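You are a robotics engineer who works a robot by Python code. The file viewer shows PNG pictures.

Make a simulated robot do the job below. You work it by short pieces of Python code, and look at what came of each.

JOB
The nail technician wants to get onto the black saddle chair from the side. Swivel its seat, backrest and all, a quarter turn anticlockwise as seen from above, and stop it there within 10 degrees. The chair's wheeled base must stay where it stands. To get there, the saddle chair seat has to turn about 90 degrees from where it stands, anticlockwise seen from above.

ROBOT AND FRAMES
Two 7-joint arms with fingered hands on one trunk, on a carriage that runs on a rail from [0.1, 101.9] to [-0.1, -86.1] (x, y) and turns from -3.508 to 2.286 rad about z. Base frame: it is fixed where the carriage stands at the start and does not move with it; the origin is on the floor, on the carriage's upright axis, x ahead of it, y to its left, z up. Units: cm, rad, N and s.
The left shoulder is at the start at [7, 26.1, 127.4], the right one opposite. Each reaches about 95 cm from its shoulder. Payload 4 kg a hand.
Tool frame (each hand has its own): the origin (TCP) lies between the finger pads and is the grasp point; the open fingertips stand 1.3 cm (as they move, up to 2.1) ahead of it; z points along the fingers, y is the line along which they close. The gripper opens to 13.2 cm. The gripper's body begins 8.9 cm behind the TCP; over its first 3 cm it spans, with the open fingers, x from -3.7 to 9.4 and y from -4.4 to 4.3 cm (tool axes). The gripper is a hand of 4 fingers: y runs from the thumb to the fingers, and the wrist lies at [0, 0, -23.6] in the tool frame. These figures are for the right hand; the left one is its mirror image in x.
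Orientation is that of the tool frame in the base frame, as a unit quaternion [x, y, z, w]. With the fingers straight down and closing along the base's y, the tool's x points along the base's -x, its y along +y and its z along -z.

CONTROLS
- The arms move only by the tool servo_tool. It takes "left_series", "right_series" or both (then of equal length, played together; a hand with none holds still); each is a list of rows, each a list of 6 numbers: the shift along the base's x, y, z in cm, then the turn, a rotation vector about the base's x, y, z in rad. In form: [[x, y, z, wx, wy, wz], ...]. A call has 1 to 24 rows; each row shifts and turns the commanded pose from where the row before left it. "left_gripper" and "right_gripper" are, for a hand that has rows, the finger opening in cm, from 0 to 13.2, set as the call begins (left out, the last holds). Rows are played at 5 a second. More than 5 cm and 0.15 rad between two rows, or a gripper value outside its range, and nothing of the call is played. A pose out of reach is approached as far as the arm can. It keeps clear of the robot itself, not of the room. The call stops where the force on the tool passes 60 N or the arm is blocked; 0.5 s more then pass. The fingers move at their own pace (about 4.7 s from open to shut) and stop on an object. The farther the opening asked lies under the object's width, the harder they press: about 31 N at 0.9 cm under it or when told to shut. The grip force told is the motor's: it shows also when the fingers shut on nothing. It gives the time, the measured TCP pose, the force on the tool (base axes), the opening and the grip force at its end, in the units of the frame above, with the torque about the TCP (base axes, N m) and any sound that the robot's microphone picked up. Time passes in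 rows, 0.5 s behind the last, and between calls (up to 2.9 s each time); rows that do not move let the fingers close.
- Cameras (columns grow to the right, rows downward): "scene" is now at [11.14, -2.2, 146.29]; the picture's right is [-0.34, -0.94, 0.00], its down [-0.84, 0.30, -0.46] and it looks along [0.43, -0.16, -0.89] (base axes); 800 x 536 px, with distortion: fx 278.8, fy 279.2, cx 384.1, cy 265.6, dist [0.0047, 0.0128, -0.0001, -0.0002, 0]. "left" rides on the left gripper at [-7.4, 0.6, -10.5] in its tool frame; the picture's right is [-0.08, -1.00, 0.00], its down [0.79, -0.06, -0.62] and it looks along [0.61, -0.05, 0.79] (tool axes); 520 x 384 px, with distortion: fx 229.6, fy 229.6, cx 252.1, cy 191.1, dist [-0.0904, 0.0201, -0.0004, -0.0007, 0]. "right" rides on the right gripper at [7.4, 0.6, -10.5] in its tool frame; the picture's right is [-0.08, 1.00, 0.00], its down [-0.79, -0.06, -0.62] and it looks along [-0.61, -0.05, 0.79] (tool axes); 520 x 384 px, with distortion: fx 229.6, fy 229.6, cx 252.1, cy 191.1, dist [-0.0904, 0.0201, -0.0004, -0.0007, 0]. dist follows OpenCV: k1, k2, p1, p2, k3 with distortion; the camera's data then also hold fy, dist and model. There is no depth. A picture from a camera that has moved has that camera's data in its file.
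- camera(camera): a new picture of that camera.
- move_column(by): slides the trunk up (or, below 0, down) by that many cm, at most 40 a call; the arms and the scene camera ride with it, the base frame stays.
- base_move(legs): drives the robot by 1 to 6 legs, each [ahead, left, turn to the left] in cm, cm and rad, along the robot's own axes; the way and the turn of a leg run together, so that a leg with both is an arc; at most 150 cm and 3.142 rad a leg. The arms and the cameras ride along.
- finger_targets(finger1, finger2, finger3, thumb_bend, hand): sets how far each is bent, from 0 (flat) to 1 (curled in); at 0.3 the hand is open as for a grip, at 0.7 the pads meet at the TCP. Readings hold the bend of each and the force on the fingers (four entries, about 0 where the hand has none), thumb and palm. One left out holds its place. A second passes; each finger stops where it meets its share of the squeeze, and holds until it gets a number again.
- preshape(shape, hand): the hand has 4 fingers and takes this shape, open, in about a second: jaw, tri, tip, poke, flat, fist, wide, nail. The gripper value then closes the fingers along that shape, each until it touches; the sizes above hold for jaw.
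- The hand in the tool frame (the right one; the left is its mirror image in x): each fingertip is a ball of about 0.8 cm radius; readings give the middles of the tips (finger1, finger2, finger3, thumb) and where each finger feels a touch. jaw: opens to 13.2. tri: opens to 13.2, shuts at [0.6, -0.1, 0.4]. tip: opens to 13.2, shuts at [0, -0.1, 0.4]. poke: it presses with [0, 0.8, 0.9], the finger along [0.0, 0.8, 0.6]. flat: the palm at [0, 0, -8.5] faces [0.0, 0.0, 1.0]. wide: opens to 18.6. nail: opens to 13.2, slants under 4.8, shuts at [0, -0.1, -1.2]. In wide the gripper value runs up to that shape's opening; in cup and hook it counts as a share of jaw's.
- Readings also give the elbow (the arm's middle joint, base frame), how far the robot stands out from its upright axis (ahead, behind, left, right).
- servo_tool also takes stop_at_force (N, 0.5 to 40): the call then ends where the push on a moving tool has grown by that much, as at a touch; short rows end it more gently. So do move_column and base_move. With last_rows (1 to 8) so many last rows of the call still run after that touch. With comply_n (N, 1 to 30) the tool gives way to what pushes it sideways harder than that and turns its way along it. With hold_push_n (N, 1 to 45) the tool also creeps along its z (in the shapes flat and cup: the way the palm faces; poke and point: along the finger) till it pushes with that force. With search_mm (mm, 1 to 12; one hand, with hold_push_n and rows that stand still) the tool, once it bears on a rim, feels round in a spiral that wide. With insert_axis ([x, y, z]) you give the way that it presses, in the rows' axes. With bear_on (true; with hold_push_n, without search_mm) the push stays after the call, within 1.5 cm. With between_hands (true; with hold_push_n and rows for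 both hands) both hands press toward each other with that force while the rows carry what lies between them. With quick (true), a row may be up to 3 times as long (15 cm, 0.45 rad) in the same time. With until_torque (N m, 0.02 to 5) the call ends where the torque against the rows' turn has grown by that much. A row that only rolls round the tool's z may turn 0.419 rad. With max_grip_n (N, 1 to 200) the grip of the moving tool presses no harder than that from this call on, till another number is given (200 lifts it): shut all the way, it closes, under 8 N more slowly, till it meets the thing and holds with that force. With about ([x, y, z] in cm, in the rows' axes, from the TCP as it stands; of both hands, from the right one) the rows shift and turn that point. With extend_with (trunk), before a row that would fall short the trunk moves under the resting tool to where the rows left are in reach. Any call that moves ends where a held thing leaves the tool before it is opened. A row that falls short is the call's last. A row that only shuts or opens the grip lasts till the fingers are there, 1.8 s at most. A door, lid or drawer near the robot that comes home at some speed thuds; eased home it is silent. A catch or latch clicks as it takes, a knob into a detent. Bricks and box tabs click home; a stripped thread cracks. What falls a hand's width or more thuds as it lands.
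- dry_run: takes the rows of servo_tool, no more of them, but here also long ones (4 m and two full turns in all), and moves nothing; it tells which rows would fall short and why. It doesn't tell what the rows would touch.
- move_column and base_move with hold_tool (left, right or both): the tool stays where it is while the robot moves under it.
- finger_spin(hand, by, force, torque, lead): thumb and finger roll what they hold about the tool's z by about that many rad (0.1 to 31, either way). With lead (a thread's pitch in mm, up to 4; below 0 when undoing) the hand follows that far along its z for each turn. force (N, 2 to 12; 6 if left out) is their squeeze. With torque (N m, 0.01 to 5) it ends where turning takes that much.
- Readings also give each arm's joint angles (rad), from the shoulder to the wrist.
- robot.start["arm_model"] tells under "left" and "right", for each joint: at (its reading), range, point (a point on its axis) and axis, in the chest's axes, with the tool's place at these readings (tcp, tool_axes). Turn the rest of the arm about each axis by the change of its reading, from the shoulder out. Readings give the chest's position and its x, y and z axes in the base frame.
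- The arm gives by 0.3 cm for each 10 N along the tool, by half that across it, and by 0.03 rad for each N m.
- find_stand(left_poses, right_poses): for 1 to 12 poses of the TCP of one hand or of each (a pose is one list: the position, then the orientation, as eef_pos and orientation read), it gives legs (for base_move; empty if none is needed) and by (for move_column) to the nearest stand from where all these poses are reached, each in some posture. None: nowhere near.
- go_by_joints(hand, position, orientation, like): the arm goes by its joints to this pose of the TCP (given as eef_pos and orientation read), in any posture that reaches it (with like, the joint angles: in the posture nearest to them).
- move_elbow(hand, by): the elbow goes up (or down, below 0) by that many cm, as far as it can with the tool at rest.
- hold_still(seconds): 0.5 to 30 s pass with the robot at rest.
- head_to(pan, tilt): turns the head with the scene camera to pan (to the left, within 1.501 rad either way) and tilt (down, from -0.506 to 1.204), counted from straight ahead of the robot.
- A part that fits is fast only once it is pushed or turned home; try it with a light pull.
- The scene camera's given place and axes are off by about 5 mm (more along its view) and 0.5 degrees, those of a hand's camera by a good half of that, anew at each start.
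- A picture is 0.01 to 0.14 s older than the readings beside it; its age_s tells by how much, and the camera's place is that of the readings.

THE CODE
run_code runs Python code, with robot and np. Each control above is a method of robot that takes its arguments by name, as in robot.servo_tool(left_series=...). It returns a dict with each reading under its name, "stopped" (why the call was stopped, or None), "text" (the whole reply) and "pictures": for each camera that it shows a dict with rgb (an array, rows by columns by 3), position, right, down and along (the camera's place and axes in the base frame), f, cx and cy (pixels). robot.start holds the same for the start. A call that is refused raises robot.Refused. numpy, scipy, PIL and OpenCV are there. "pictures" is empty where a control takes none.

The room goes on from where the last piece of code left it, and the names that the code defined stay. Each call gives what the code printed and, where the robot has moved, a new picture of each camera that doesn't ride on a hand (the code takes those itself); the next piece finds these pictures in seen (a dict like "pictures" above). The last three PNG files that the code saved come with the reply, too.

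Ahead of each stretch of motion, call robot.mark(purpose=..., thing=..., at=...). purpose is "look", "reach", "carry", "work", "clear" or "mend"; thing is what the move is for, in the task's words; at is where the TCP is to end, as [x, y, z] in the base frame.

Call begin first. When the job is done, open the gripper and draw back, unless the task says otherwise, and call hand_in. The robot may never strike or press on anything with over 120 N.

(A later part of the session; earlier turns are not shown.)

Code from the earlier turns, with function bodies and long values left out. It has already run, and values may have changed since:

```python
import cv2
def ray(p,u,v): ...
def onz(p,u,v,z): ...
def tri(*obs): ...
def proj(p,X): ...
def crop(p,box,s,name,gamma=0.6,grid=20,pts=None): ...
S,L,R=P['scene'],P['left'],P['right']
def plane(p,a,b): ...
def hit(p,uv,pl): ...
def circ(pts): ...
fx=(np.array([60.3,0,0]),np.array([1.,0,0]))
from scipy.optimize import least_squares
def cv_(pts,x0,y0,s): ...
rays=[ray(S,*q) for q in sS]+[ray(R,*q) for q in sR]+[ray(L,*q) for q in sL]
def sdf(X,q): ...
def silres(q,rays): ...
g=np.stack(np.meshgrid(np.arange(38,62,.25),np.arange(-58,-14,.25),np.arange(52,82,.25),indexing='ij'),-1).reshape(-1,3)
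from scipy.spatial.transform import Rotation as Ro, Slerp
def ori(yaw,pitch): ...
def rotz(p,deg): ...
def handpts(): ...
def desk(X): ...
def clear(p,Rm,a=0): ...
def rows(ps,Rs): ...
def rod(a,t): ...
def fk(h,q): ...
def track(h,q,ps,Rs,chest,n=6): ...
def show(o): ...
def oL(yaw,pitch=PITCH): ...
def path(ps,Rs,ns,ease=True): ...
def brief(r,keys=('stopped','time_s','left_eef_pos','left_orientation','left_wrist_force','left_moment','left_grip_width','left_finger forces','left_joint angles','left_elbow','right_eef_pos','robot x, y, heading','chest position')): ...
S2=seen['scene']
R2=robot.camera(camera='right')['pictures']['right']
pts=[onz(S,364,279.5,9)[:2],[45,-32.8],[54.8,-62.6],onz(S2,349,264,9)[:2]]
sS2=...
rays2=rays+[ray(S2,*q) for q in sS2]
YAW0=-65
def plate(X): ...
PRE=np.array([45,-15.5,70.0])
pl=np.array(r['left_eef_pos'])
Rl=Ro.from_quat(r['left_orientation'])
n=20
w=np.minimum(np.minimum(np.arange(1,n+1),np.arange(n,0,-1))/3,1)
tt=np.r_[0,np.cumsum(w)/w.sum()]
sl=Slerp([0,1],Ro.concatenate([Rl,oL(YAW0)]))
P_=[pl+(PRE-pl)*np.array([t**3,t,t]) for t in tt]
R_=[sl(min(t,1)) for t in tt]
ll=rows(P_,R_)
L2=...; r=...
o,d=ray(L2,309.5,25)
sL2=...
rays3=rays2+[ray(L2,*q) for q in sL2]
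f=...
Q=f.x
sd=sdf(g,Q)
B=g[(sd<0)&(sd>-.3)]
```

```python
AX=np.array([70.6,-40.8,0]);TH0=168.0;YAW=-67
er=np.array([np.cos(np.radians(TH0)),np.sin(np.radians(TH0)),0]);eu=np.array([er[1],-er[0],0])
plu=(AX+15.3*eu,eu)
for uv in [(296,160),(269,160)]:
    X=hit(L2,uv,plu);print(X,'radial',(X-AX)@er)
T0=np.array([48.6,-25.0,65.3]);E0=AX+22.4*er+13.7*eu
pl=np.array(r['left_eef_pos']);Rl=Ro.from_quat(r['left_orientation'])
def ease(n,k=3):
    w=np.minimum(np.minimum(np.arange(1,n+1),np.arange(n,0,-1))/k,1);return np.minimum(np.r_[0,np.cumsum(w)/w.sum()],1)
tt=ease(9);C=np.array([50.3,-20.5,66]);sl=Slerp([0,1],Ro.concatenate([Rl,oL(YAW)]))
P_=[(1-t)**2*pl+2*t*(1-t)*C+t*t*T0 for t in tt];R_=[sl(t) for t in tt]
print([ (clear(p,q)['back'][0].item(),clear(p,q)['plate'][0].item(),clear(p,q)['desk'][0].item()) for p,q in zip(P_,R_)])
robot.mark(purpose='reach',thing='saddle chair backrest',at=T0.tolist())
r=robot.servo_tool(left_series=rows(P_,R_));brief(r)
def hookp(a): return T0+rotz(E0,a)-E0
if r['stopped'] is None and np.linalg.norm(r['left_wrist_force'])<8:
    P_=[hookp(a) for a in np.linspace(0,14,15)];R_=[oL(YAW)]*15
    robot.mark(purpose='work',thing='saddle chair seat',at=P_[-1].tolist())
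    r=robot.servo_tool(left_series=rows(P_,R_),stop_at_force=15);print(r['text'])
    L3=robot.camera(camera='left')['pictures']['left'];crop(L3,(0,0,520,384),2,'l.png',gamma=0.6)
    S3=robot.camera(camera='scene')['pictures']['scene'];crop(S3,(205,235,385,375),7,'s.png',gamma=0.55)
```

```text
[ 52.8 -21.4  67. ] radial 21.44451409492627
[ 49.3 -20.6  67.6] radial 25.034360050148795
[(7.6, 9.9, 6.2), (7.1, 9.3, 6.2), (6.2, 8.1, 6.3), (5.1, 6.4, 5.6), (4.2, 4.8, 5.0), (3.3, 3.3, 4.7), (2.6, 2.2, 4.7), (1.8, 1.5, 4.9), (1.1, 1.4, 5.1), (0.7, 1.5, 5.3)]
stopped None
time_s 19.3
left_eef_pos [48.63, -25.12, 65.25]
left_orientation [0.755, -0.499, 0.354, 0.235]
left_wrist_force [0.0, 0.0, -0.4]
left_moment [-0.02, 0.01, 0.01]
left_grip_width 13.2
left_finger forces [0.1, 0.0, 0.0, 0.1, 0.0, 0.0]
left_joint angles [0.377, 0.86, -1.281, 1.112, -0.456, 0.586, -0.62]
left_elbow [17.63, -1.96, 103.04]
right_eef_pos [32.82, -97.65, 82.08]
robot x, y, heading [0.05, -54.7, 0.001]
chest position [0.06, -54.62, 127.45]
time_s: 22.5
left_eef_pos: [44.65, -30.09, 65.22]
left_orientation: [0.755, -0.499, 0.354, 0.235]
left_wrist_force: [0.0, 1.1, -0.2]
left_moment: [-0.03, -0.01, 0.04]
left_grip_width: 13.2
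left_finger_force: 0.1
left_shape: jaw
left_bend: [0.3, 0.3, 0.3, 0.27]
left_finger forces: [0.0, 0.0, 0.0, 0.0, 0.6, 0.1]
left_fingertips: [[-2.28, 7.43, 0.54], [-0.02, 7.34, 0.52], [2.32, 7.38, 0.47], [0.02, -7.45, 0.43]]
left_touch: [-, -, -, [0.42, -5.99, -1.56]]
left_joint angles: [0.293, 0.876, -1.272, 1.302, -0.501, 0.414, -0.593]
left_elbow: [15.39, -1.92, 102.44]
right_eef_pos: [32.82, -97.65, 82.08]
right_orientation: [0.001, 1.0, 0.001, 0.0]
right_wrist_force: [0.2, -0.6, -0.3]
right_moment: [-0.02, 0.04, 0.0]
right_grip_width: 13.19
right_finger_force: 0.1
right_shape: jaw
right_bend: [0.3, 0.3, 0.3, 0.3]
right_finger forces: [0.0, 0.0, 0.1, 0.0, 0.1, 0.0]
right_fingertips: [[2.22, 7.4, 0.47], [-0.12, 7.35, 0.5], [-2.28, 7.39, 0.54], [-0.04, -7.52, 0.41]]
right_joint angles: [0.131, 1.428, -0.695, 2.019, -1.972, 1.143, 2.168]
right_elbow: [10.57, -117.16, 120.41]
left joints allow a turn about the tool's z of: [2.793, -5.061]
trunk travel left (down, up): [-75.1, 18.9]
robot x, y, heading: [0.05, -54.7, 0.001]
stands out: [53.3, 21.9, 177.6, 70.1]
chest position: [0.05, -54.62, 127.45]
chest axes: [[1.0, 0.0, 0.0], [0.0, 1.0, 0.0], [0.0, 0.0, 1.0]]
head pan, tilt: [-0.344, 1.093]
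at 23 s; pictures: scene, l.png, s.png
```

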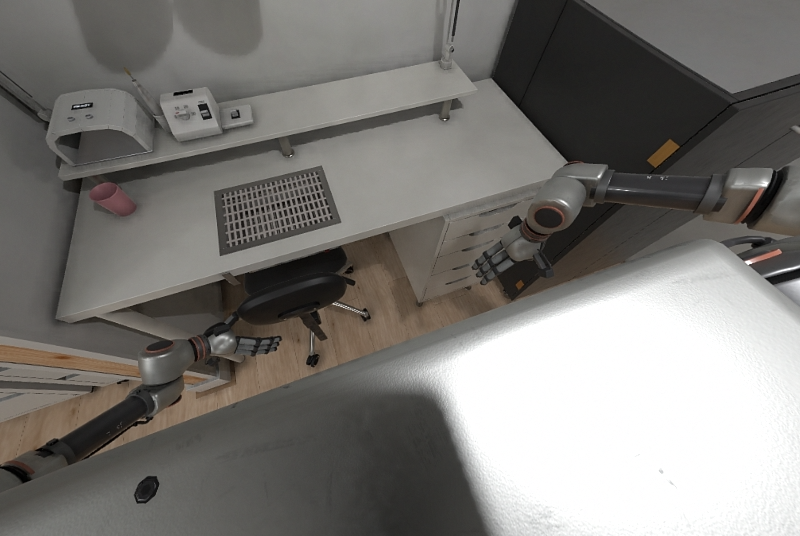

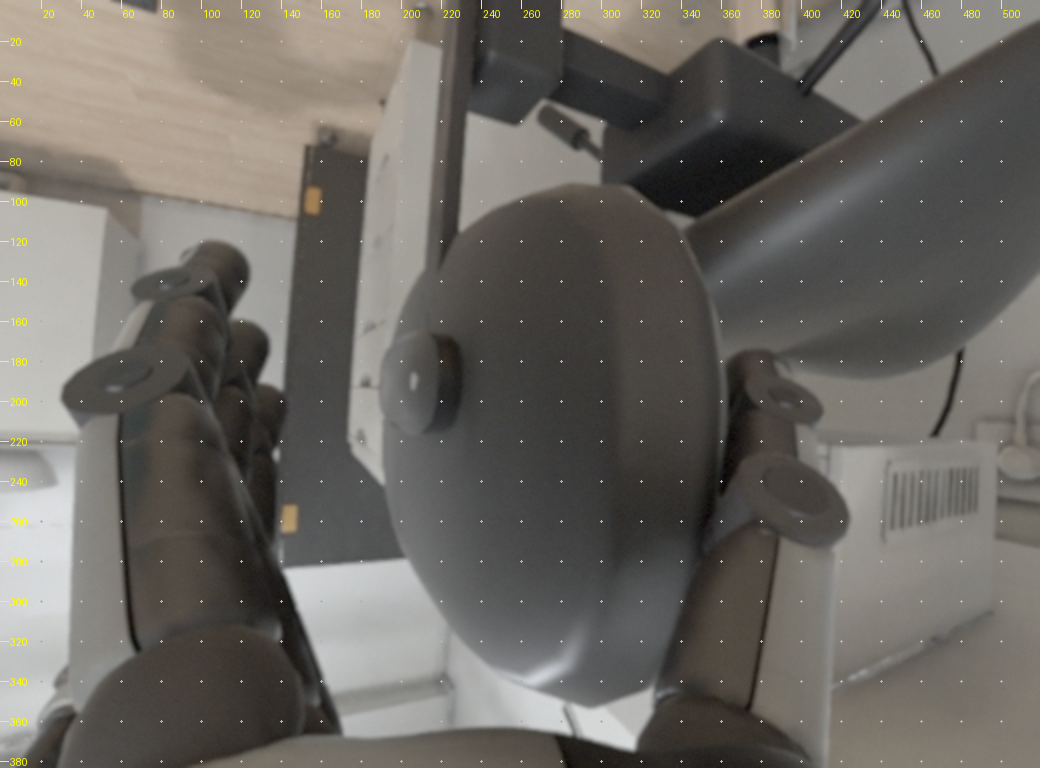

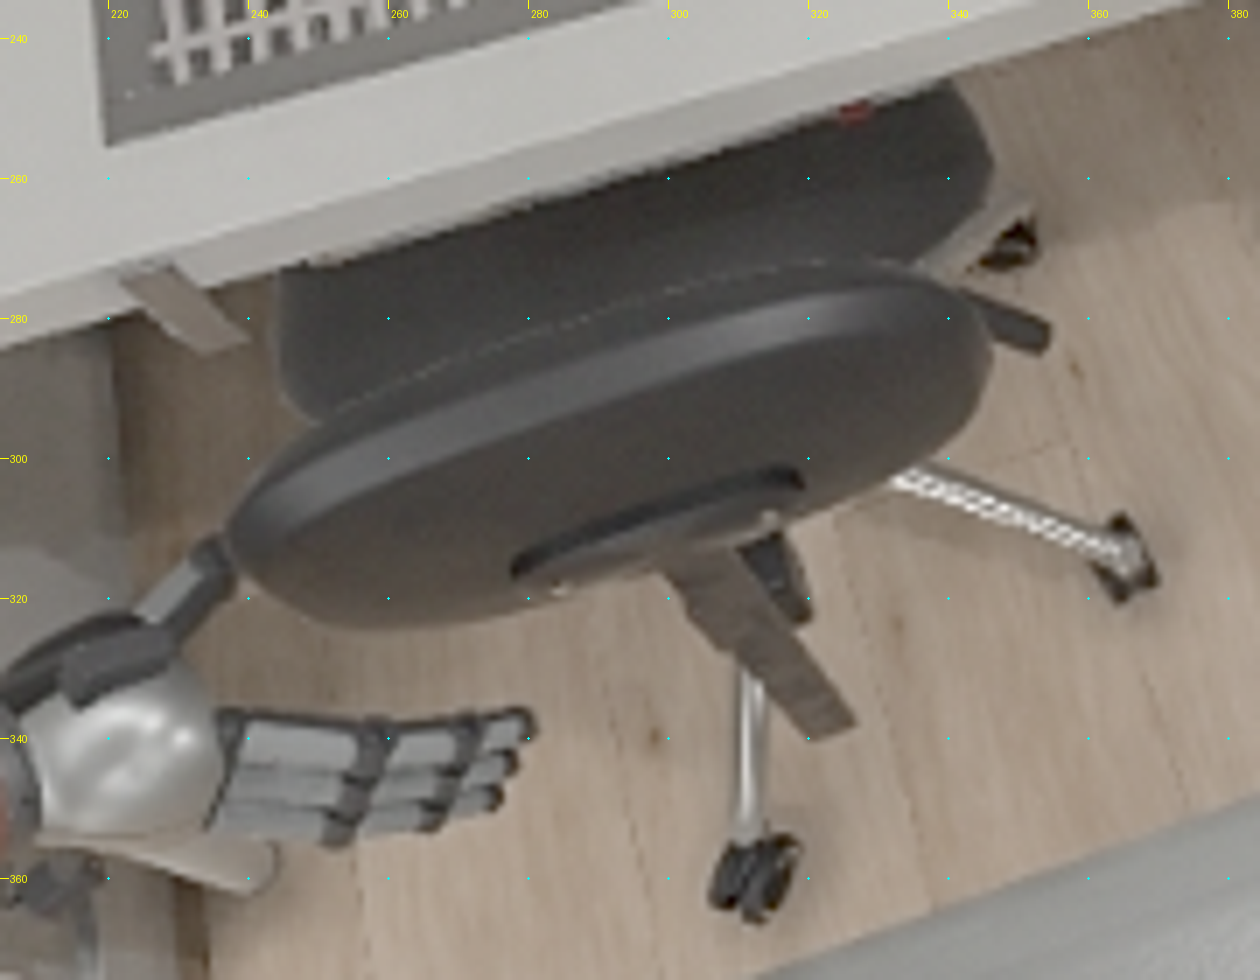

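```python
def bearing(X): return np.degrees(np.arctan2(X[1]-AX[1],X[0]-AX[0]))%360
def rad_(X): return np.linalg.norm((X-AX)[:2])
ref={'sL':onz(S2,262.2,320.2,65.7),'sR':onz(S2,293.7,316.6,65.7),'bar':onz(S2,309.8,342.7,24.5)}
now={'sL':onz(S3,284.5,318.8,65.7),'sR':onz(S3,314.5,308.3,65.7),'bar':onz(S3,323.5,338.7,24.5)}
for k in ref: print(k,round(bearing(now[k])-bearing(ref[k]),1),rad_(ref[k]).round(1),rad_(now[k]).round(1))
A1=np.mean([bearing(now[k])-bearing(ref[k]) for k in ref])
pl=np.array(r['left_eef_pos']);Rl=Ro.from_quat(r['left_orientation'])
Ec=rotz(AX+23.2*er+13.9*eu,A1)   # centre of the rounded end
def arc(da,dyaw,n=24):
    P_=[];R_=[]
    for t in ease(n,3):
        Rz=Ro.from_euler('z',dyaw*t,degrees=True)
        P_.append(rotz(Ec,da*t)+Rz.apply(pl-Ec));R_.append(Rz*Rl)
    return P_,R_
da=90-A1
for dy in (da,da-5):
    P_,R_=arc(da,dy);print(P_[-1].round(1),clear(P_[-1],R_[-1],90));print(robot.dry_run(left_series=rows(P_,R_))['text'])
    show(track('left',r['left_joint angles'],P_[::6],R_[::6],np.array(r['chest position'])))
```

```text
sL 13.8 26.9 27.1
sR 13.5 27.1 27.2
bar 13.8 24.9 24.7
[ 54.1 -63.5  65.2] {'back': (np.float64(0.4), 'thm', np.float64(-2.6)), 'plate': (np.float64(3.7), 'f3d'), 'desk': (np.float64(5.8), 'body')}
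every row is in reach
left fingertips at the last pose, as now bent (base frame): [[54.3, -71.0, 63.2], [55.7, -70.8, 64.9], [57.2, -70.6, 66.7], [53.3, -56.2, 65.0]]
    [ 0.07  0.75 -1.13  1.54 -0.52 -0.06 -0.55] 0.0 0.0 [10. -5. 98.]
    [-0.07  0.39 -0.99  1.52 -0.68 -0.48 -0.48] 0.0 0.0 [  6. -17.  92.]
    [-0.02 -0.02 -0.92  1.2  -0.97 -0.75 -0.21] 0.0 0.0 [  8. -32.  90.]
    [ 0.27 -0.31 -1.05  0.65 -0.95 -0.97  0.21] 0.0 0.0 [ 18. -43.  94.]
[ 53.8 -63.6  65.2] {'back': (np.float64(0.3), 'thm', np.float64(-2.6)), 'plate': (np.float64(4.5), 'f3d'), 'desk': (np.float64(6.1), 'body')}
left hand would fall short: row 23 (row 23: the arm would meet the robot's body; short by 1.2 cm and 0.035 rad; another posture of the arm reaches the last pose; with extend_with the robot looks for a place from which the rows are in reach)
left fingertips at the last pose, as now bent (base frame): [[53.3, -71.2, 63.2], [54.8, -71.1, 64.9], [56.3, -71.0, 66.7], [53.7, -56.3, 65.0]]
    [ 0.08  0.76 -1.15  1.53 -0.52 -0.05 -0.54] 0.0 0.0 [11. -5. 99.]
    [-0.05  0.42 -1.03  1.53 -0.65 -0.46 -0.48] 0.0 0.0 [  7. -16.  92.]
    [-0.01  0.02 -0.94  1.23 -0.92 -0.71 -0.26] 0.0 0.0 [  8. -30.  90.]
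    [ 0.24 -0.26 -1.05  0.74 -0.95 -0.92  0.13] 0.0 0.0 [ 17. -41.  94.]
at 23 s; pictures: scene
```

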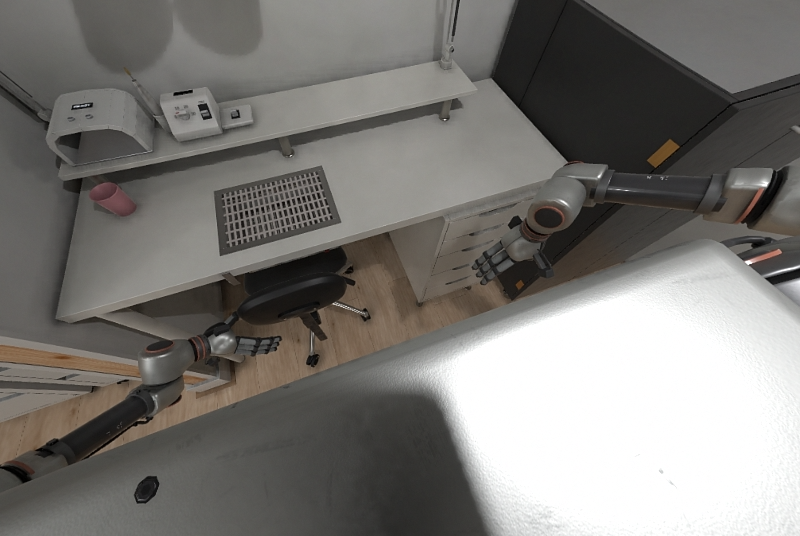

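```python
Ec=pl+Rl.apply([0.42,-5.99,-1.56]);print(Ec,rad_(Ec))
def arc(da,dyaw,n=24,deep=0.5):
    P_=[];R_=[]
    for t in ease(n,3):
        Rz=Ro.from_euler('z',dyaw*t,degrees=True);h=(Rz*Rl).apply([0,0,1])*[1,1,0];h/=np.linalg.norm(h)
        P_.append(rotz(Ec,da*t)+Rz.apply(pl-Ec)+h*deep*min(1,2*t));R_.append(Rz*Rl)
    return P_,R_
for dd,dy in ((da,da-10),(da,da-16),(da+4,da-16),(da,da-22)):
    P_,R_=arc(dd,dy);print(dd,dy,P_[-1].round(1),clear(P_[-1],R_[-1],A1+dd));print(robot.dry_run(left_series=rows(P_,R_))['text'])
```

```text
[ 49.79962735 -26.88771924  66.53028093] 25.02412952157898
76.32995755268401 66.32995755268401 [ 53.5 -63.7  65.2] {'back': (np.float64(0.2), 'thm', np.float64(-2.2)), 'plate': (np.float64(5.3), 'f3d'), 'desk': (np.float64(6.4), 'body')}
every row is in reach
left fingertips at the last pose, as now bent (base frame): [[52.4, -71.2, 63.2], [53.9, -71.2, 64.9], [55.4, -71.2, 66.7], [54.1, -56.4, 65.0]]
76.32995755268401 60.32995755268401 [ 52.9 -63.8  65.2] {'back': (np.float64(0.1), 'thd', np.float64(0.5)), 'plate': (np.float64(6.4), 'f3d'), 'desk': (np.float64(6.9), 'body')}
every row is in reach
left fingertips at the last pose, as now bent (base frame): [[51.0, -71.1, 63.2], [52.5, -71.3, 64.9], [54.0, -71.5, 66.7], [54.2, -56.6, 65.0]]
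80.32995755268401 60.32995755268401 [ 54.1 -65.1  65.2] {'back': (np.float64(-0.1), 'thd', np.float64(0.5)), 'plate': (np.float64(7.2), 'f3d'), 'desk': (np.float64(5.8), 'body')}
every row is in reach
left fingertips at the last pose, as now bent (base frame): [[52.3, -72.4, 63.2], [53.7, -72.6, 64.9], [55.2, -72.7, 66.7], [55.4, -57.9, 65.0]]
76.32995755268401 54.32995755268401 [ 52.3 -63.9  65.2] {'back': (np.float64(-0.1), 'thd', np.float64(0.5)), 'plate': (np.float64(7.6), 'f3d'), 'desk': (np.float64(7.3), 'body')}
every row is in reach
left fingertips at the last pose, as now bent (base frame): [[49.7, -70.9, 63.2], [51.1, -71.2, 64.9], [52.5, -71.6, 66.7], [54.3, -56.8, 65.0]]
at 23 s; pictures: scene
```

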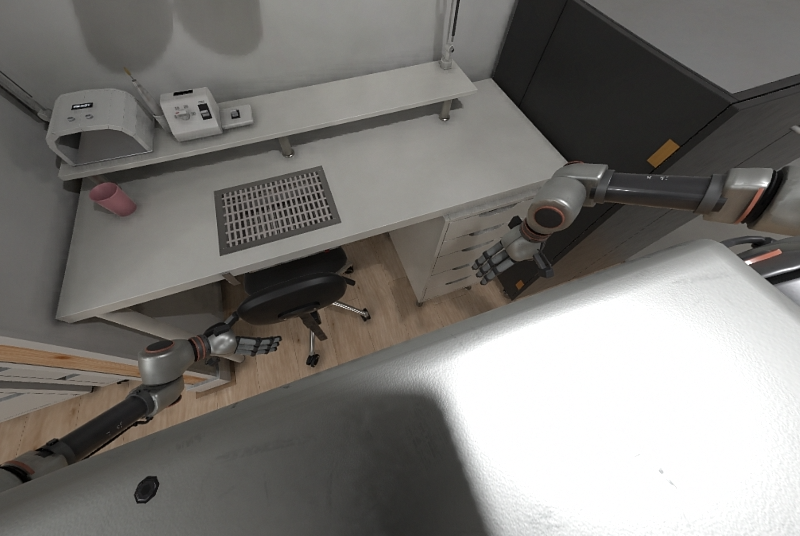

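```python
P_,R_=arc(da-0.5,da-14)
robot.mark(purpose='work',thing='saddle chair seat',at=P_[-1].tolist())
r=robot.servo_tool(left_series=rows(P_,R_),stop_at_force=5);print(r['text'])
L4=robot.camera(camera='left')['pictures']['left'];crop(L4,(0,0,520,384),2,'l.png',gamma=0.6)
S4=robot.camera(camera='scene')['pictures']['scene'];crop(S4,(235,225,415,385),6,'s.png',gamma=0.55)
R4=robot.camera(camera='right')['pictures']['right'];crop(R4,(260,30,520,330),4,'r.png',gamma=0.6)
```

```text
time_s: 38.4
left_eef_pos: [53.13, -63.76, 65.18]
left_orientation: [0.905, -0.041, 0.423, 0.018]
left_wrist_force: [-0.5, 1.1, -0.6]
left_moment: [-0.03, -0.03, 0.02]
left_grip_width: 13.2
left_finger_force: 0.0
left_shape: jaw
left_bend: [0.3, 0.3, 0.3, 0.3]
left_finger forces: [0.0, 0.0, 0.1, 0.0, 0.5, 0.1]
left_fingertips: [[-2.28, 7.43, 0.54], [-0.02, 7.34, 0.52], [2.32, 7.38, 0.47], [-0.03, -7.58, 0.29]]
left_touch: [-, -, -, [0.32, -5.39, -3.13]]
left_joint angles: [0.319, -0.103, -1.335, 0.916, -0.698, -0.929, 0.089]
left_elbow: [19.42, -35.16, 92.74]
right_eef_pos: [32.83, -97.65, 82.08]
right_orientation: [0.001, 1.0, 0.001, 0.0]
right_wrist_force: [0.9, -0.7, 0.5]
right_moment: [0.02, 0.0, -0.01]
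right_grip_width: 13.19
right_finger_force: 0.0
right_shape: jaw
right_bend: [0.3, 0.3, 0.3, 0.3]
right_finger forces: [0.0, 0.0, 0.1, 0.0, 0.0, 0.0]
right_fingertips: [[2.22, 7.4, 0.47], [-0.12, 7.35, 0.5], [-2.28, 7.39, 0.54], [-0.04, -7.52, 0.41]]
right_joint angles: [0.133, 1.429, -0.695, 2.021, -1.97, 1.145, 2.168]
right_elbow: [10.57, -117.16, 120.41]
left joints allow a turn about the tool's z of: [3.84, 0.0]
trunk travel left (down, up): [-75.1, 18.9]
robot x, y, heading: [0.05, -54.7, 0.001]
stands out: [55.6, 21.9, 177.6, 70.1]
chest position: [0.06, -54.54, 127.29]
chest axes: [[1.0, 0.0, -0.0001], [0.0, 1.0, 0.0001], [0.0001, -0.0001, 1.0]]
head pan, tilt: [-0.344, 1.093]
at 38 s; pictures: scene, l.png, s.png, r.png
```

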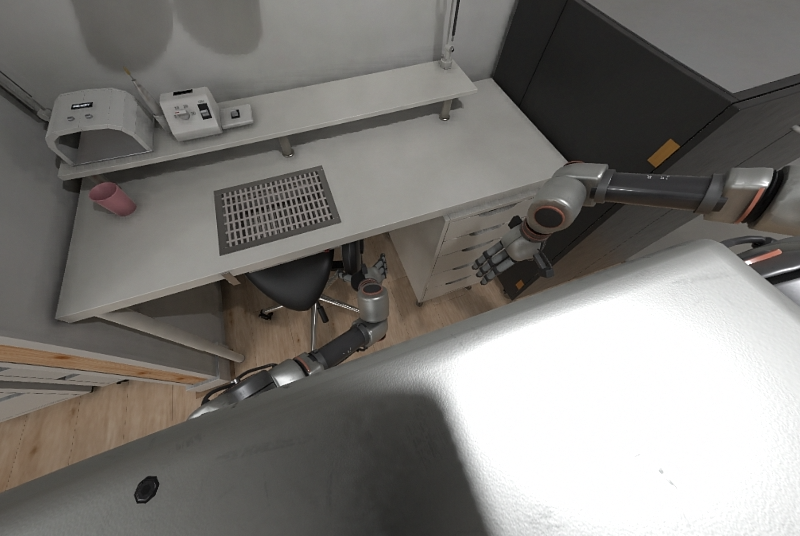

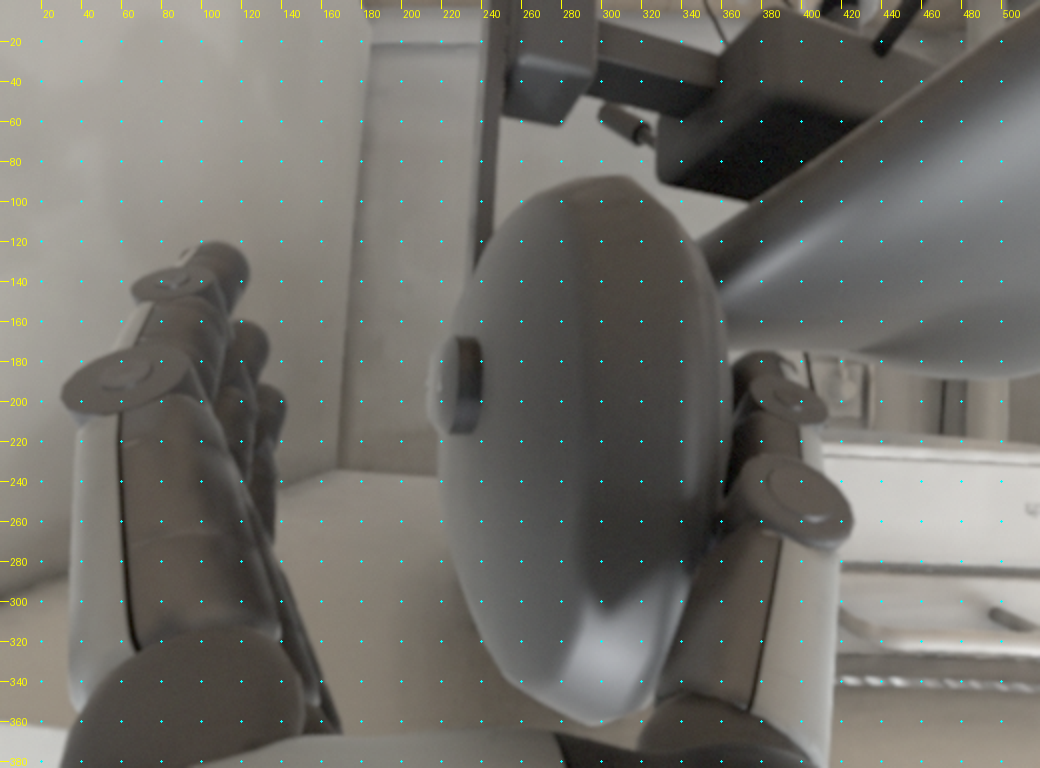

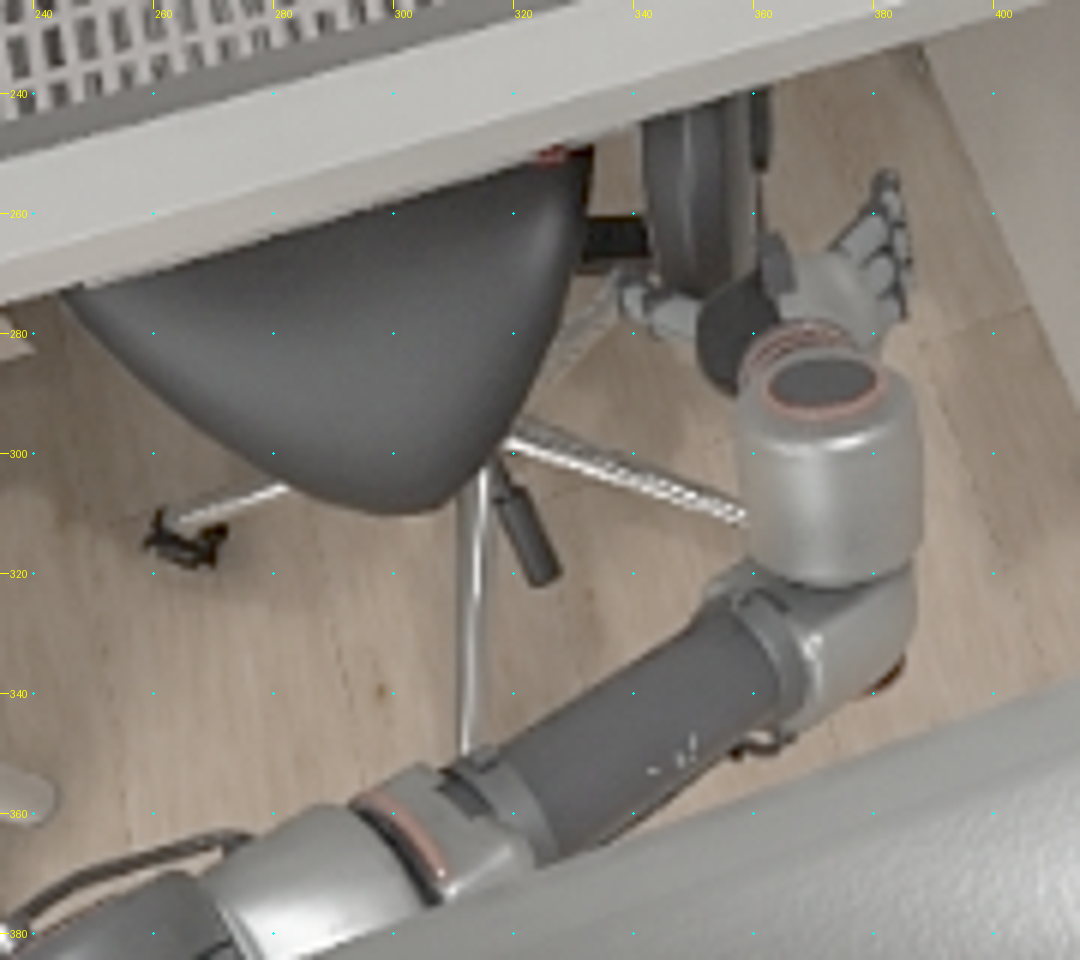

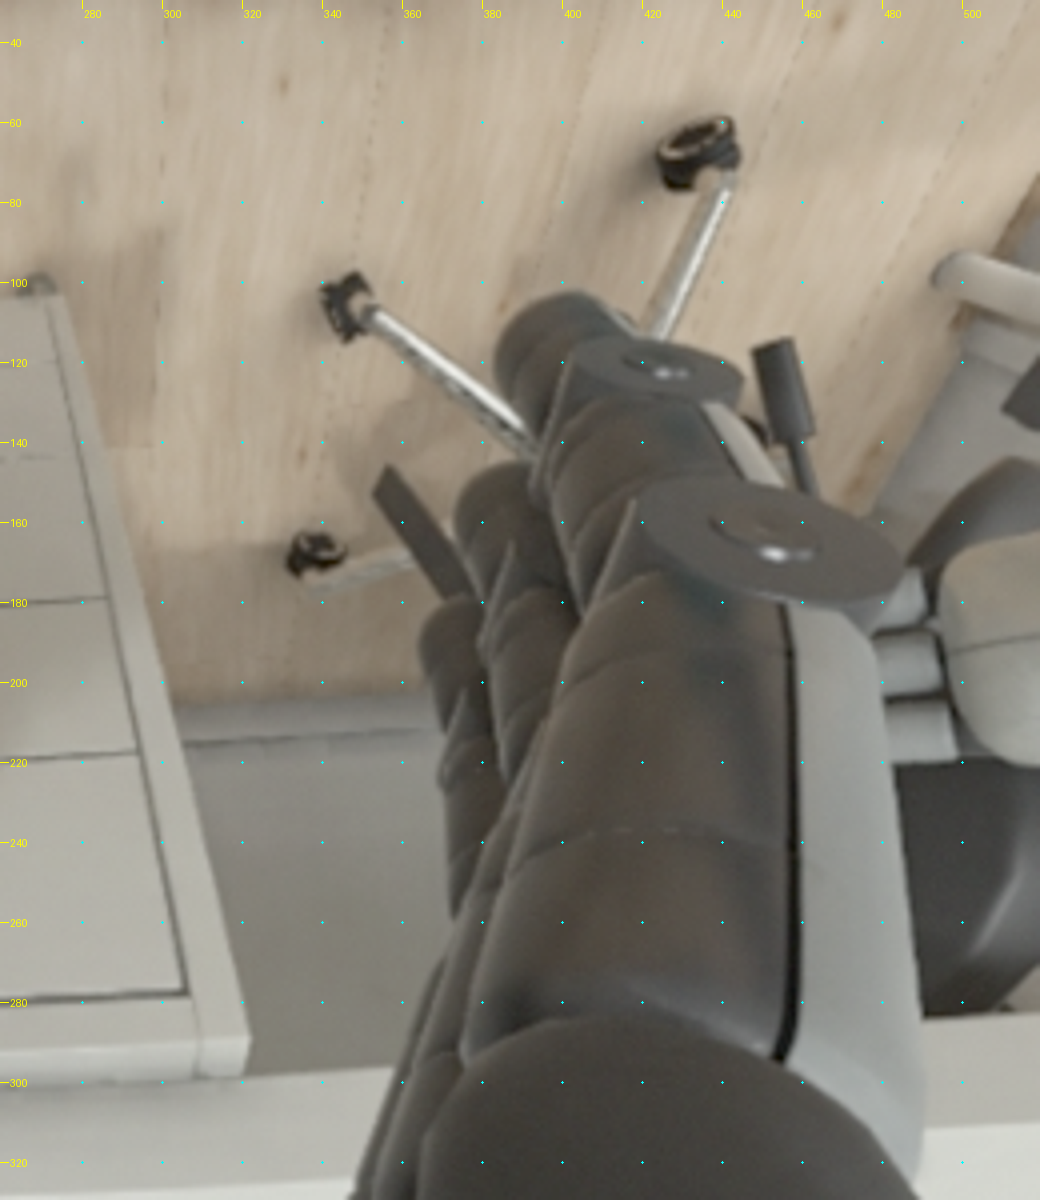

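```python
b0=onz(R2,461,91,24.5);b1=onz(R4,354.3,149,24.5);print(b0,b1,bearing(b0),bearing(b1),rad_(b0),rad_(b1))
def shift(pa,pb,uv,z,w=11):
    u,v=uv;k=8
    ga=cv2.cvtColor(pa['rgb'],cv2.COLOR_RGB2GRAY);gb=cv2.cvtColor(pb['rgb'],cv2.COLOR_RGB2GRAY)
    t=cv2.resize(ga[v-w:v+w,u-w:u+w],None,fx=k,fy=k,interpolation=cv2.INTER_CUBIC);s=cv2.resize(gb[v-w-6:v+w+6,u-w-6:u+w+6],None,fx=k,fy=k,interpolation=cv2.INTER_CUBIC)
    _,m,_,loc=cv2.minMaxLoc(cv2.matchTemplate(s,t,cv2.TM_CCOEFF_NORMED));du,dv=loc[0]/k-6,loc[1]/k-6
    return round(m,2),(du,dv),(onz(pb,u+du,v+dv,z)-onz(pa,u,v,z)).round(2)
for n_,uv in (('near',(434,67)),('right',(347,106)),('far',(339,168)),('drawer wheel',(270,102))): print(n_,shift(R2,R4,uv,4))
lv1=tri((S4,325.3,321),(R4,452.5,116));print('lever',lv1)
lv0=onz(S,378,267,lv1[0][2]);print(lv0,bearing(lv1[0])-bearing(lv0))
print('column',tri((L2,311,45),(L3,381,20)), 'left wheel',onz(S4,263.5,312,9),onz(S,364,279.5,9))
```

```text
[ 45.17094415 -35.97215036  24.5       ] [ 62.90971163 -65.61599131  24.5       ] 169.25001622374592 252.7821858338992 25.883296034118306 25.980260961438645
near (0.88, (-0.875, -0.25), array([-0.11, -0.36,  0.  ]))
right (0.92, (-1.0, -0.25), array([-0.13, -0.4 ,  0.  ]))
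far (0.98, (-0.875, 0.0), array([-0.05, -0.4 ,  0.  ]))
drawer wheel (0.99, (0.125, 0.125), array([0.04, 0.06, 0.  ]))
lever (array([ 48.9, -45.2,  35.6]), [0.49, 0.49])
[ 65.43871085 -18.76617388  35.6       ] 88.2786898872805
column (array([ 70.8, -40.5,  36.6]), [0.05, 0.05]) left wheel [ 73.82484562 -13.97438907   9.        ] [ 73.876365   -13.13429702   9.        ]
at 38 s; pictures: none, as the robot has not moved
```

```python
def cam_in_chair(p,a,sh=(0,0,0)):
    q=dict(p);Rz=Ro.from_euler('z',-a,degrees=True)
    q['position']=rotz(np.array(p['position'])-sh,-a)
    for k in ('right','down','along'): q[k]=Rz.apply(p[k])
    return q
SH=np.array([-.15,-.45,0]);S3c,L3c=cam_in_chair(S3,A1),cam_in_chair(L3,A1)
def solve(X,obs):
    aa=np.arange(70,105,.1);e=[sum(np.sum((proj(p,rotz(X,a)+SH)[0]-(u,v))**2) for p,u,v in obs) for a in aa];i=int(np.argmin(e));return round(aa[i],1),round(float(np.sqrt(e[i])),1)
h1=tri((S4,319.5,306),(R4,458.5,138.5));h0=onz(S,390,256.5,h1[0][2]);print('near lever',h1,h0,solve(h0,[(S4,319.5,306)]),solve(h0,[(R4,458.5,138.5)]))
X=tri((S2,350.5,293),(S3c,353.5,283),(L3c,270,55));print('far lever',X,solve(X[0],[(L4,300,54)]))
X=tri((S2,256.3,317),(S3c,277.8,316),(S,426,264));print('plate end',X,solve(X[0],[(S4,361,253)]))
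print('bar',solve(np.array([45.7,-35.6,24.5]),[(R4,354.3,149)]))
sL4=[(305,87),(280,90),(255,105),(237,135),(221,215),(218,250),(226,285),(240,320),(255,342),(297,362),(320,354),(338,310),(362,220),(364,185),(355,140),(340,113),(322,94)]
sS4=[(341.5,247),(342,256),(343.3,266),(361.5,260)]
sL3=[(300,91),(270,93),(240,108),(220,130),(192,240),(200,275),(220,312),(250,338),(293,353),(325,343),(340,300),(361,220),(360,175),(350,135),(335,107)]
def fitang(obs,rng,sh):
    e=[]
    for a in rng:
        rs=[]
        for p,uvs in obs:
            c=cam_in_chair(p,a,sh);rs+=[ray(c,*q) for q in uvs]
        e.append(np.sqrt(np.mean(silres(Q,rs)**2)))
    i=int(np.argmin(e));return rng[i],round(e[i],2)
print('sil L3',fitang([(L3,sL3)],np.arange(8,20,.5),(0,0,0)),'sil L4',fitang([(L4,sL4)],np.arange(78,96,.5),SH),'S4',fitang([(S4,sS4)],np.arange(78,96,.5),SH))
```

```text
near lever (array([ 53.6, -45. ,  40.3]), [0.84, 0.84]) [ 66.21795384 -24.6665477   40.3       ] (np.float64(88.2), 0.8) (np.float64(85.2), 4.6)
far lever (array([ 57.6, -58.3,  34.9]), [0.35, 0.07, 0.29]) (np.float64(82.8), 2.6)
plate end (array([ 47. , -29.5,  65.6]), [0.19, 0.32, 0.48]) (np.float64(87.6), 3.2)
bar (np.float64(84.6), 0.2)
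sil L3 (np.float64(13.5), np.float64(0.4)) sil L4 (np.float64(89.0), np.float64(0.73)) S4 (np.float64(93.5), np.float64(0.39))
at 38 s; pictures: none, as the robot has not moved
```

```python
pl=np.array(r['left_eef_pos']);Rl=Ro.from_quat(r['left_orientation']);Ec=pl+Rl.apply([0.32,-5.39,-3.13])
P_,R_=arc(3.2,0,n=4,deep=0)
d=robot.dry_run(left_series=rows(P_,R_));print(d['text'])
if 'every row is in reach' in d['text']:
    robot.mark(purpose='work',thing='saddle chair seat',at=P_[-1].tolist())
    r=robot.servo_tool(left_series=rows(P_,R_),stop_at_force=5);brief(r)
pl=np.array(r['left_eef_pos']);Rl=Ro.from_quat(r['left_orientation'])
END=pl+[-17,12,9];C=pl+[-10,4.5,1.5];tt=ease(10)
P_=[(1-t)**2*pl+2*t*(1-t)*C+t*t*END for t in tt];R_=[Ro.from_euler('z',-20*t*t,degrees=True)*Rl for t in tt]
print([(clear(p,q,90)['back'][0].item(),clear(p,q,90)['desk'][0].item()) for p,q in zip(P_,R_)])
d=robot.dry_run(left_series=rows(P_,R_));print(d['text'])
if r['stopped'] is None and 'every row is in reach' in d['text']:
    robot.mark(purpose='clear',thing='saddle chair backrest',at=END.tolist())
    r=robot.servo_tool(left_series=rows(P_,R_));brief(r)
L5=robot.camera(camera='left')['pictures']['left'];crop(L5,(0,0,520,384),2,'l.png',gamma=0.6)
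S5=robot.camera(camera='scene')['pictures']['scene'];crop(S5,(235,225,415,385),6,'s.png',gamma=0.55)
R5=robot.camera(camera='right')['pictures']['right'];crop(R5,(260,30,520,330),4,'r.png',gamma=0.6)
```

```text
every row is in reach
left fingertips at the last pose, as now bent (base frame): [[52.3, -72.0, 63.2], [53.8, -72.2, 64.9], [55.3, -72.3, 66.7], [55.0, -57.2, 65.1]]
stopped None
time_s 40.1
left_eef_pos [53.97, -64.72, 65.21]
left_orientation [0.905, -0.041, 0.423, 0.018]
left_wrist_force [-0.9, 1.0, 0.0]
left_moment [0.03, -0.01, 0.02]
left_grip_width 13.15
left_finger forces [0.0, 0.0, 0.0, 0.0, 0.6, 0.0]
left_joint angles [0.41, -0.119, -1.485, 0.866, -0.581, -0.953, 0.176]
left_elbow [21.62, -36.0, 93.96]
right_eef_pos [32.82, -97.66, 82.08]
robot x, y, heading [0.05, -54.7, 0.001]
chest position [0.08, -54.55, 127.44]
[(-1.0, 5.9), (-0.4, 6.6), (0.5, 8.0), (2.5, 9.5), (4.7, 10.6), (7.0, 11.6), (8.9, 12.4), (10.7, 12.6), (12.9, 13.0), (14.6, 13.3), (15.5, 13.4)]
every row is in reach
left fingertips at the last pose, as now bent (base frame): [[33.0, -59.0, 72.2], [34.3, -59.6, 73.9], [35.6, -60.3, 75.7], [40.5, -46.0, 74.1]]
stopped None
time_s 42.5
left_eef_pos [36.9, -52.78, 74.22]
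left_orientation [0.884, -0.194, 0.415, 0.092]
left_wrist_force [-0.3, 1.0, 0.2]
left_moment [0.0, -0.02, -0.01]
left_grip_width 13.18
left_finger forces [0.0, 0.0, 0.0, 0.0, 0.1, 0.0]
left_joint angles [0.246, 0.527, -1.607, 1.88, -0.665, -1.082, -0.117]
left_elbow [15.18, -12.58, 94.61]
right_eef_pos [32.82, -97.64, 82.09]
robot x, y, heading [0.05, -54.7, 0.001]
chest position [0.07, -54.53, 127.41]
at 43 s; pictures: scene, l.png, s.png, r.png
```

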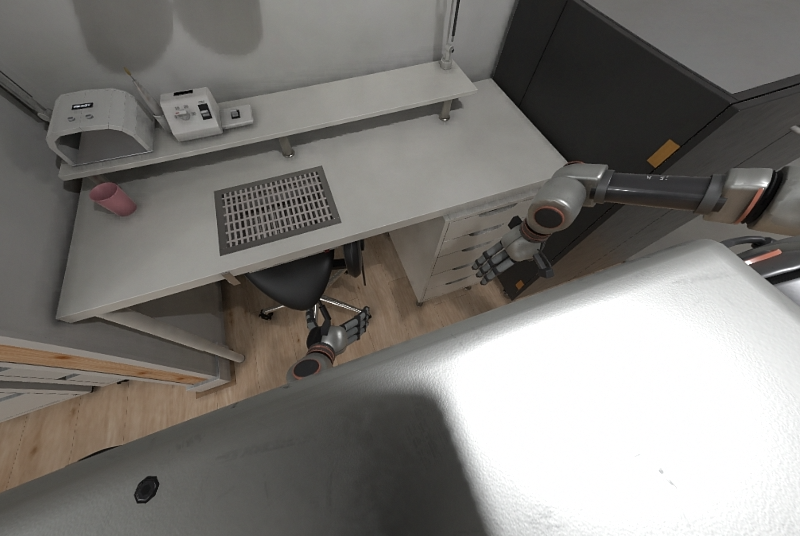

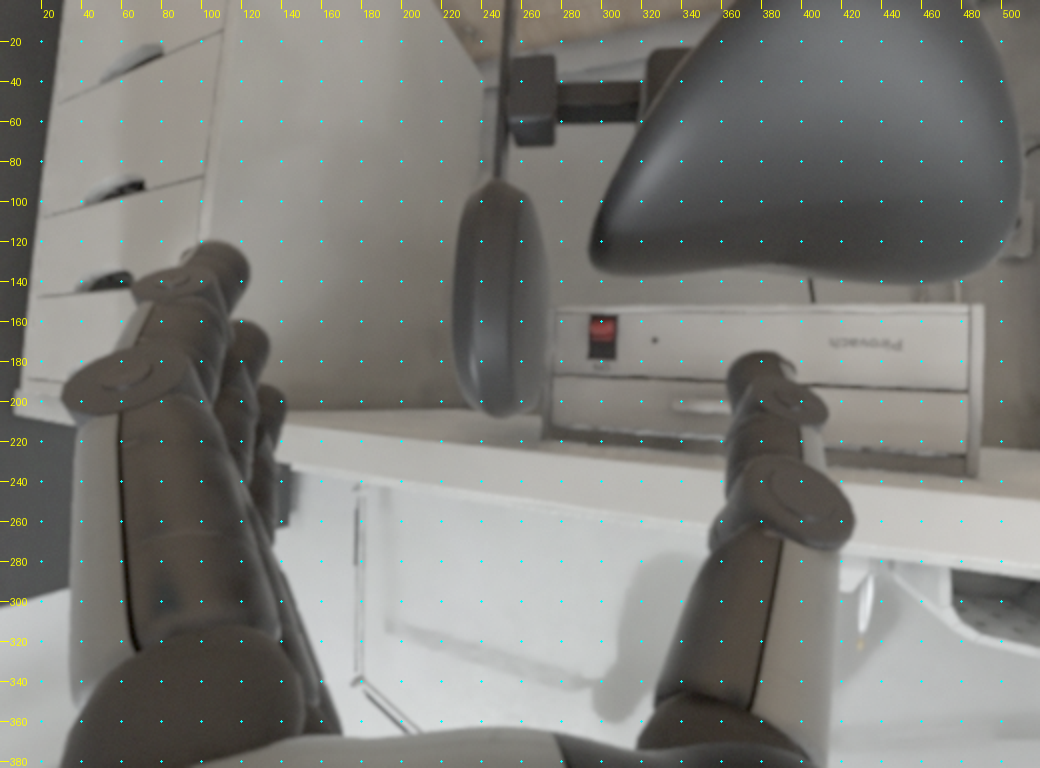

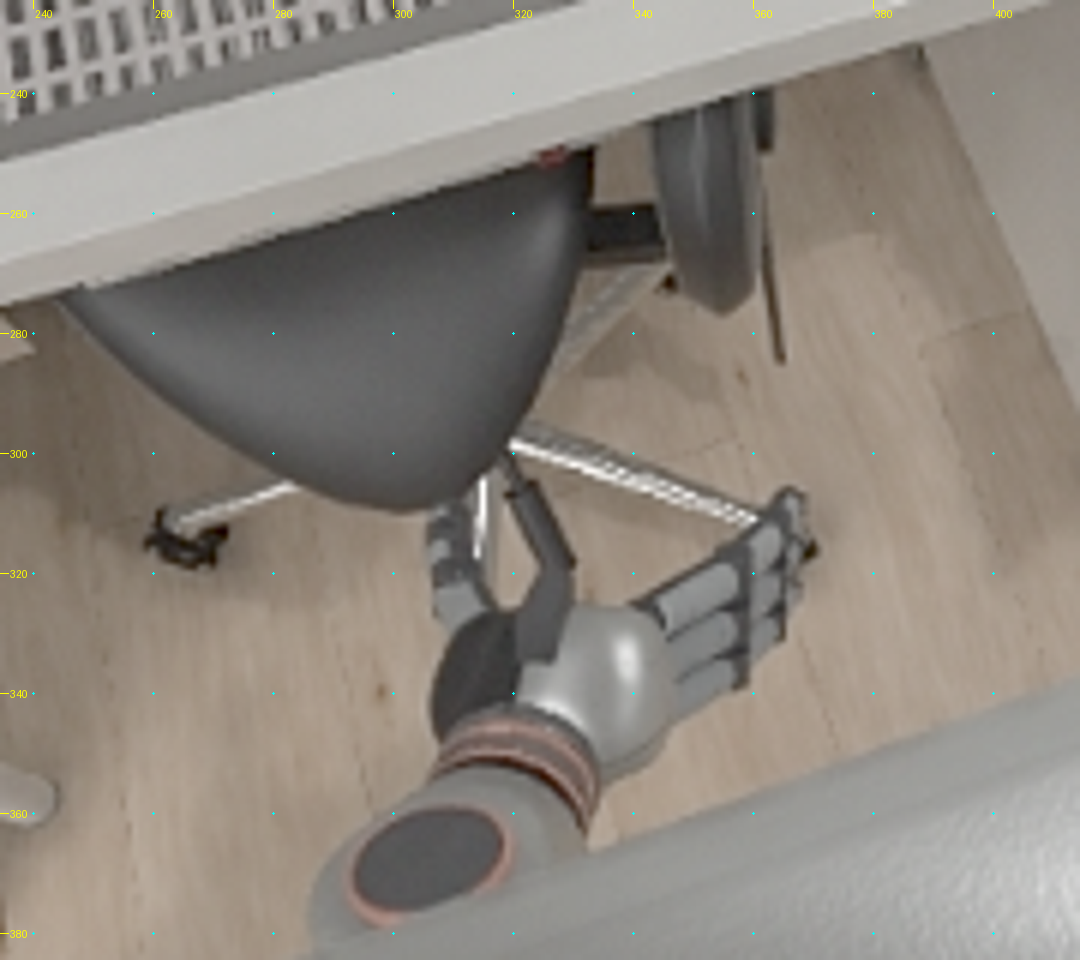

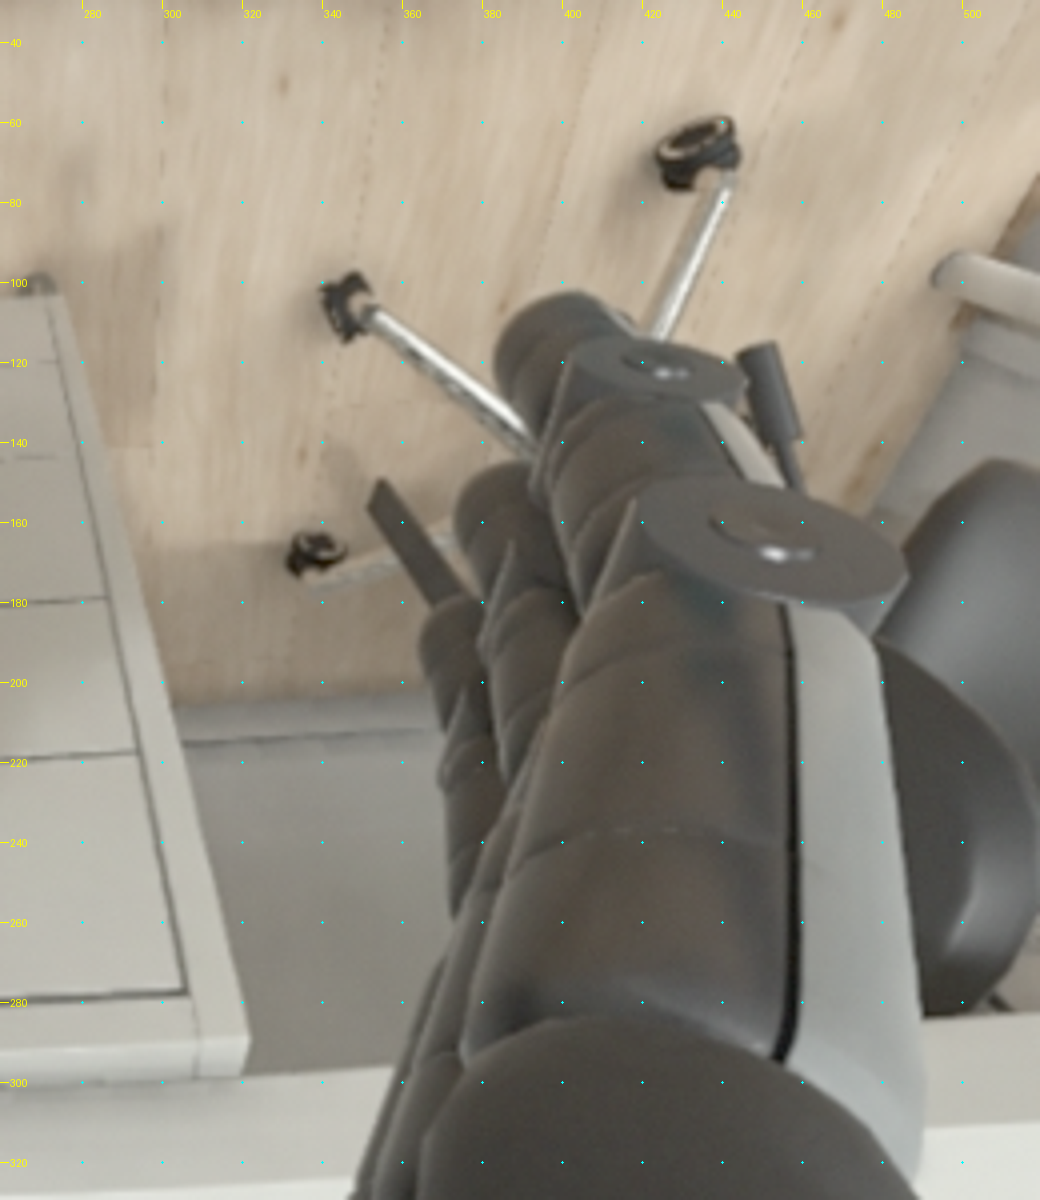

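```python
X=tri((S5,364.5,282),(R5,352.7,152.5));print(X,bearing(X[0]-SH)-bearing(np.array([45.7,-35.6,24.5])))
print('bar',solve(np.array([45.7,-35.6,24.5]),[(R5,352.7,152.5)]))
c0=onz(S2,306.3,343.3,24.5);print('bar corner',solve(c0,[(S5,364.7,285)]))
print('lever',solve(h0,[(S5,321.3,305.5)]),'plate',solve(np.array([47,-29.5,65.6]),[(S5,362,249.5)]))
for n_,uv in (('near',(434,67)),('right',(347,106)),('far',(339,168))): print(n_,shift(R2,R5,uv,4))
print('cup',shift(S2,S5,(112,198),85))
```

```text
(array([ 64.9, -66.2,  24.8]), [0.46, 0.46]) 89.2548879720814
bar (np.float64(88.4), 0.2)
bar corner (np.float64(91.1), 1.1)
lever (np.float64(90.5), 0.4) plate (np.float64(90.6), 3.4)
near (0.88, (-0.75, -0.125), array([ 0.31, -0.53,  0.  ]))
right (0.92, (-1.125, -0.25), array([ 0.22, -0.6 ,  0.  ]))
far (0.97, (-1.0, -0.125), array([ 0.25, -0.62,  0.  ]))
cup (0.98, (0.5, -0.125), array([ 0.03, -0.04,  0.  ]))
at 43 s; pictures: none, as the robot has not moved
```

Request:
hand_in()

```text
Handed in.
```

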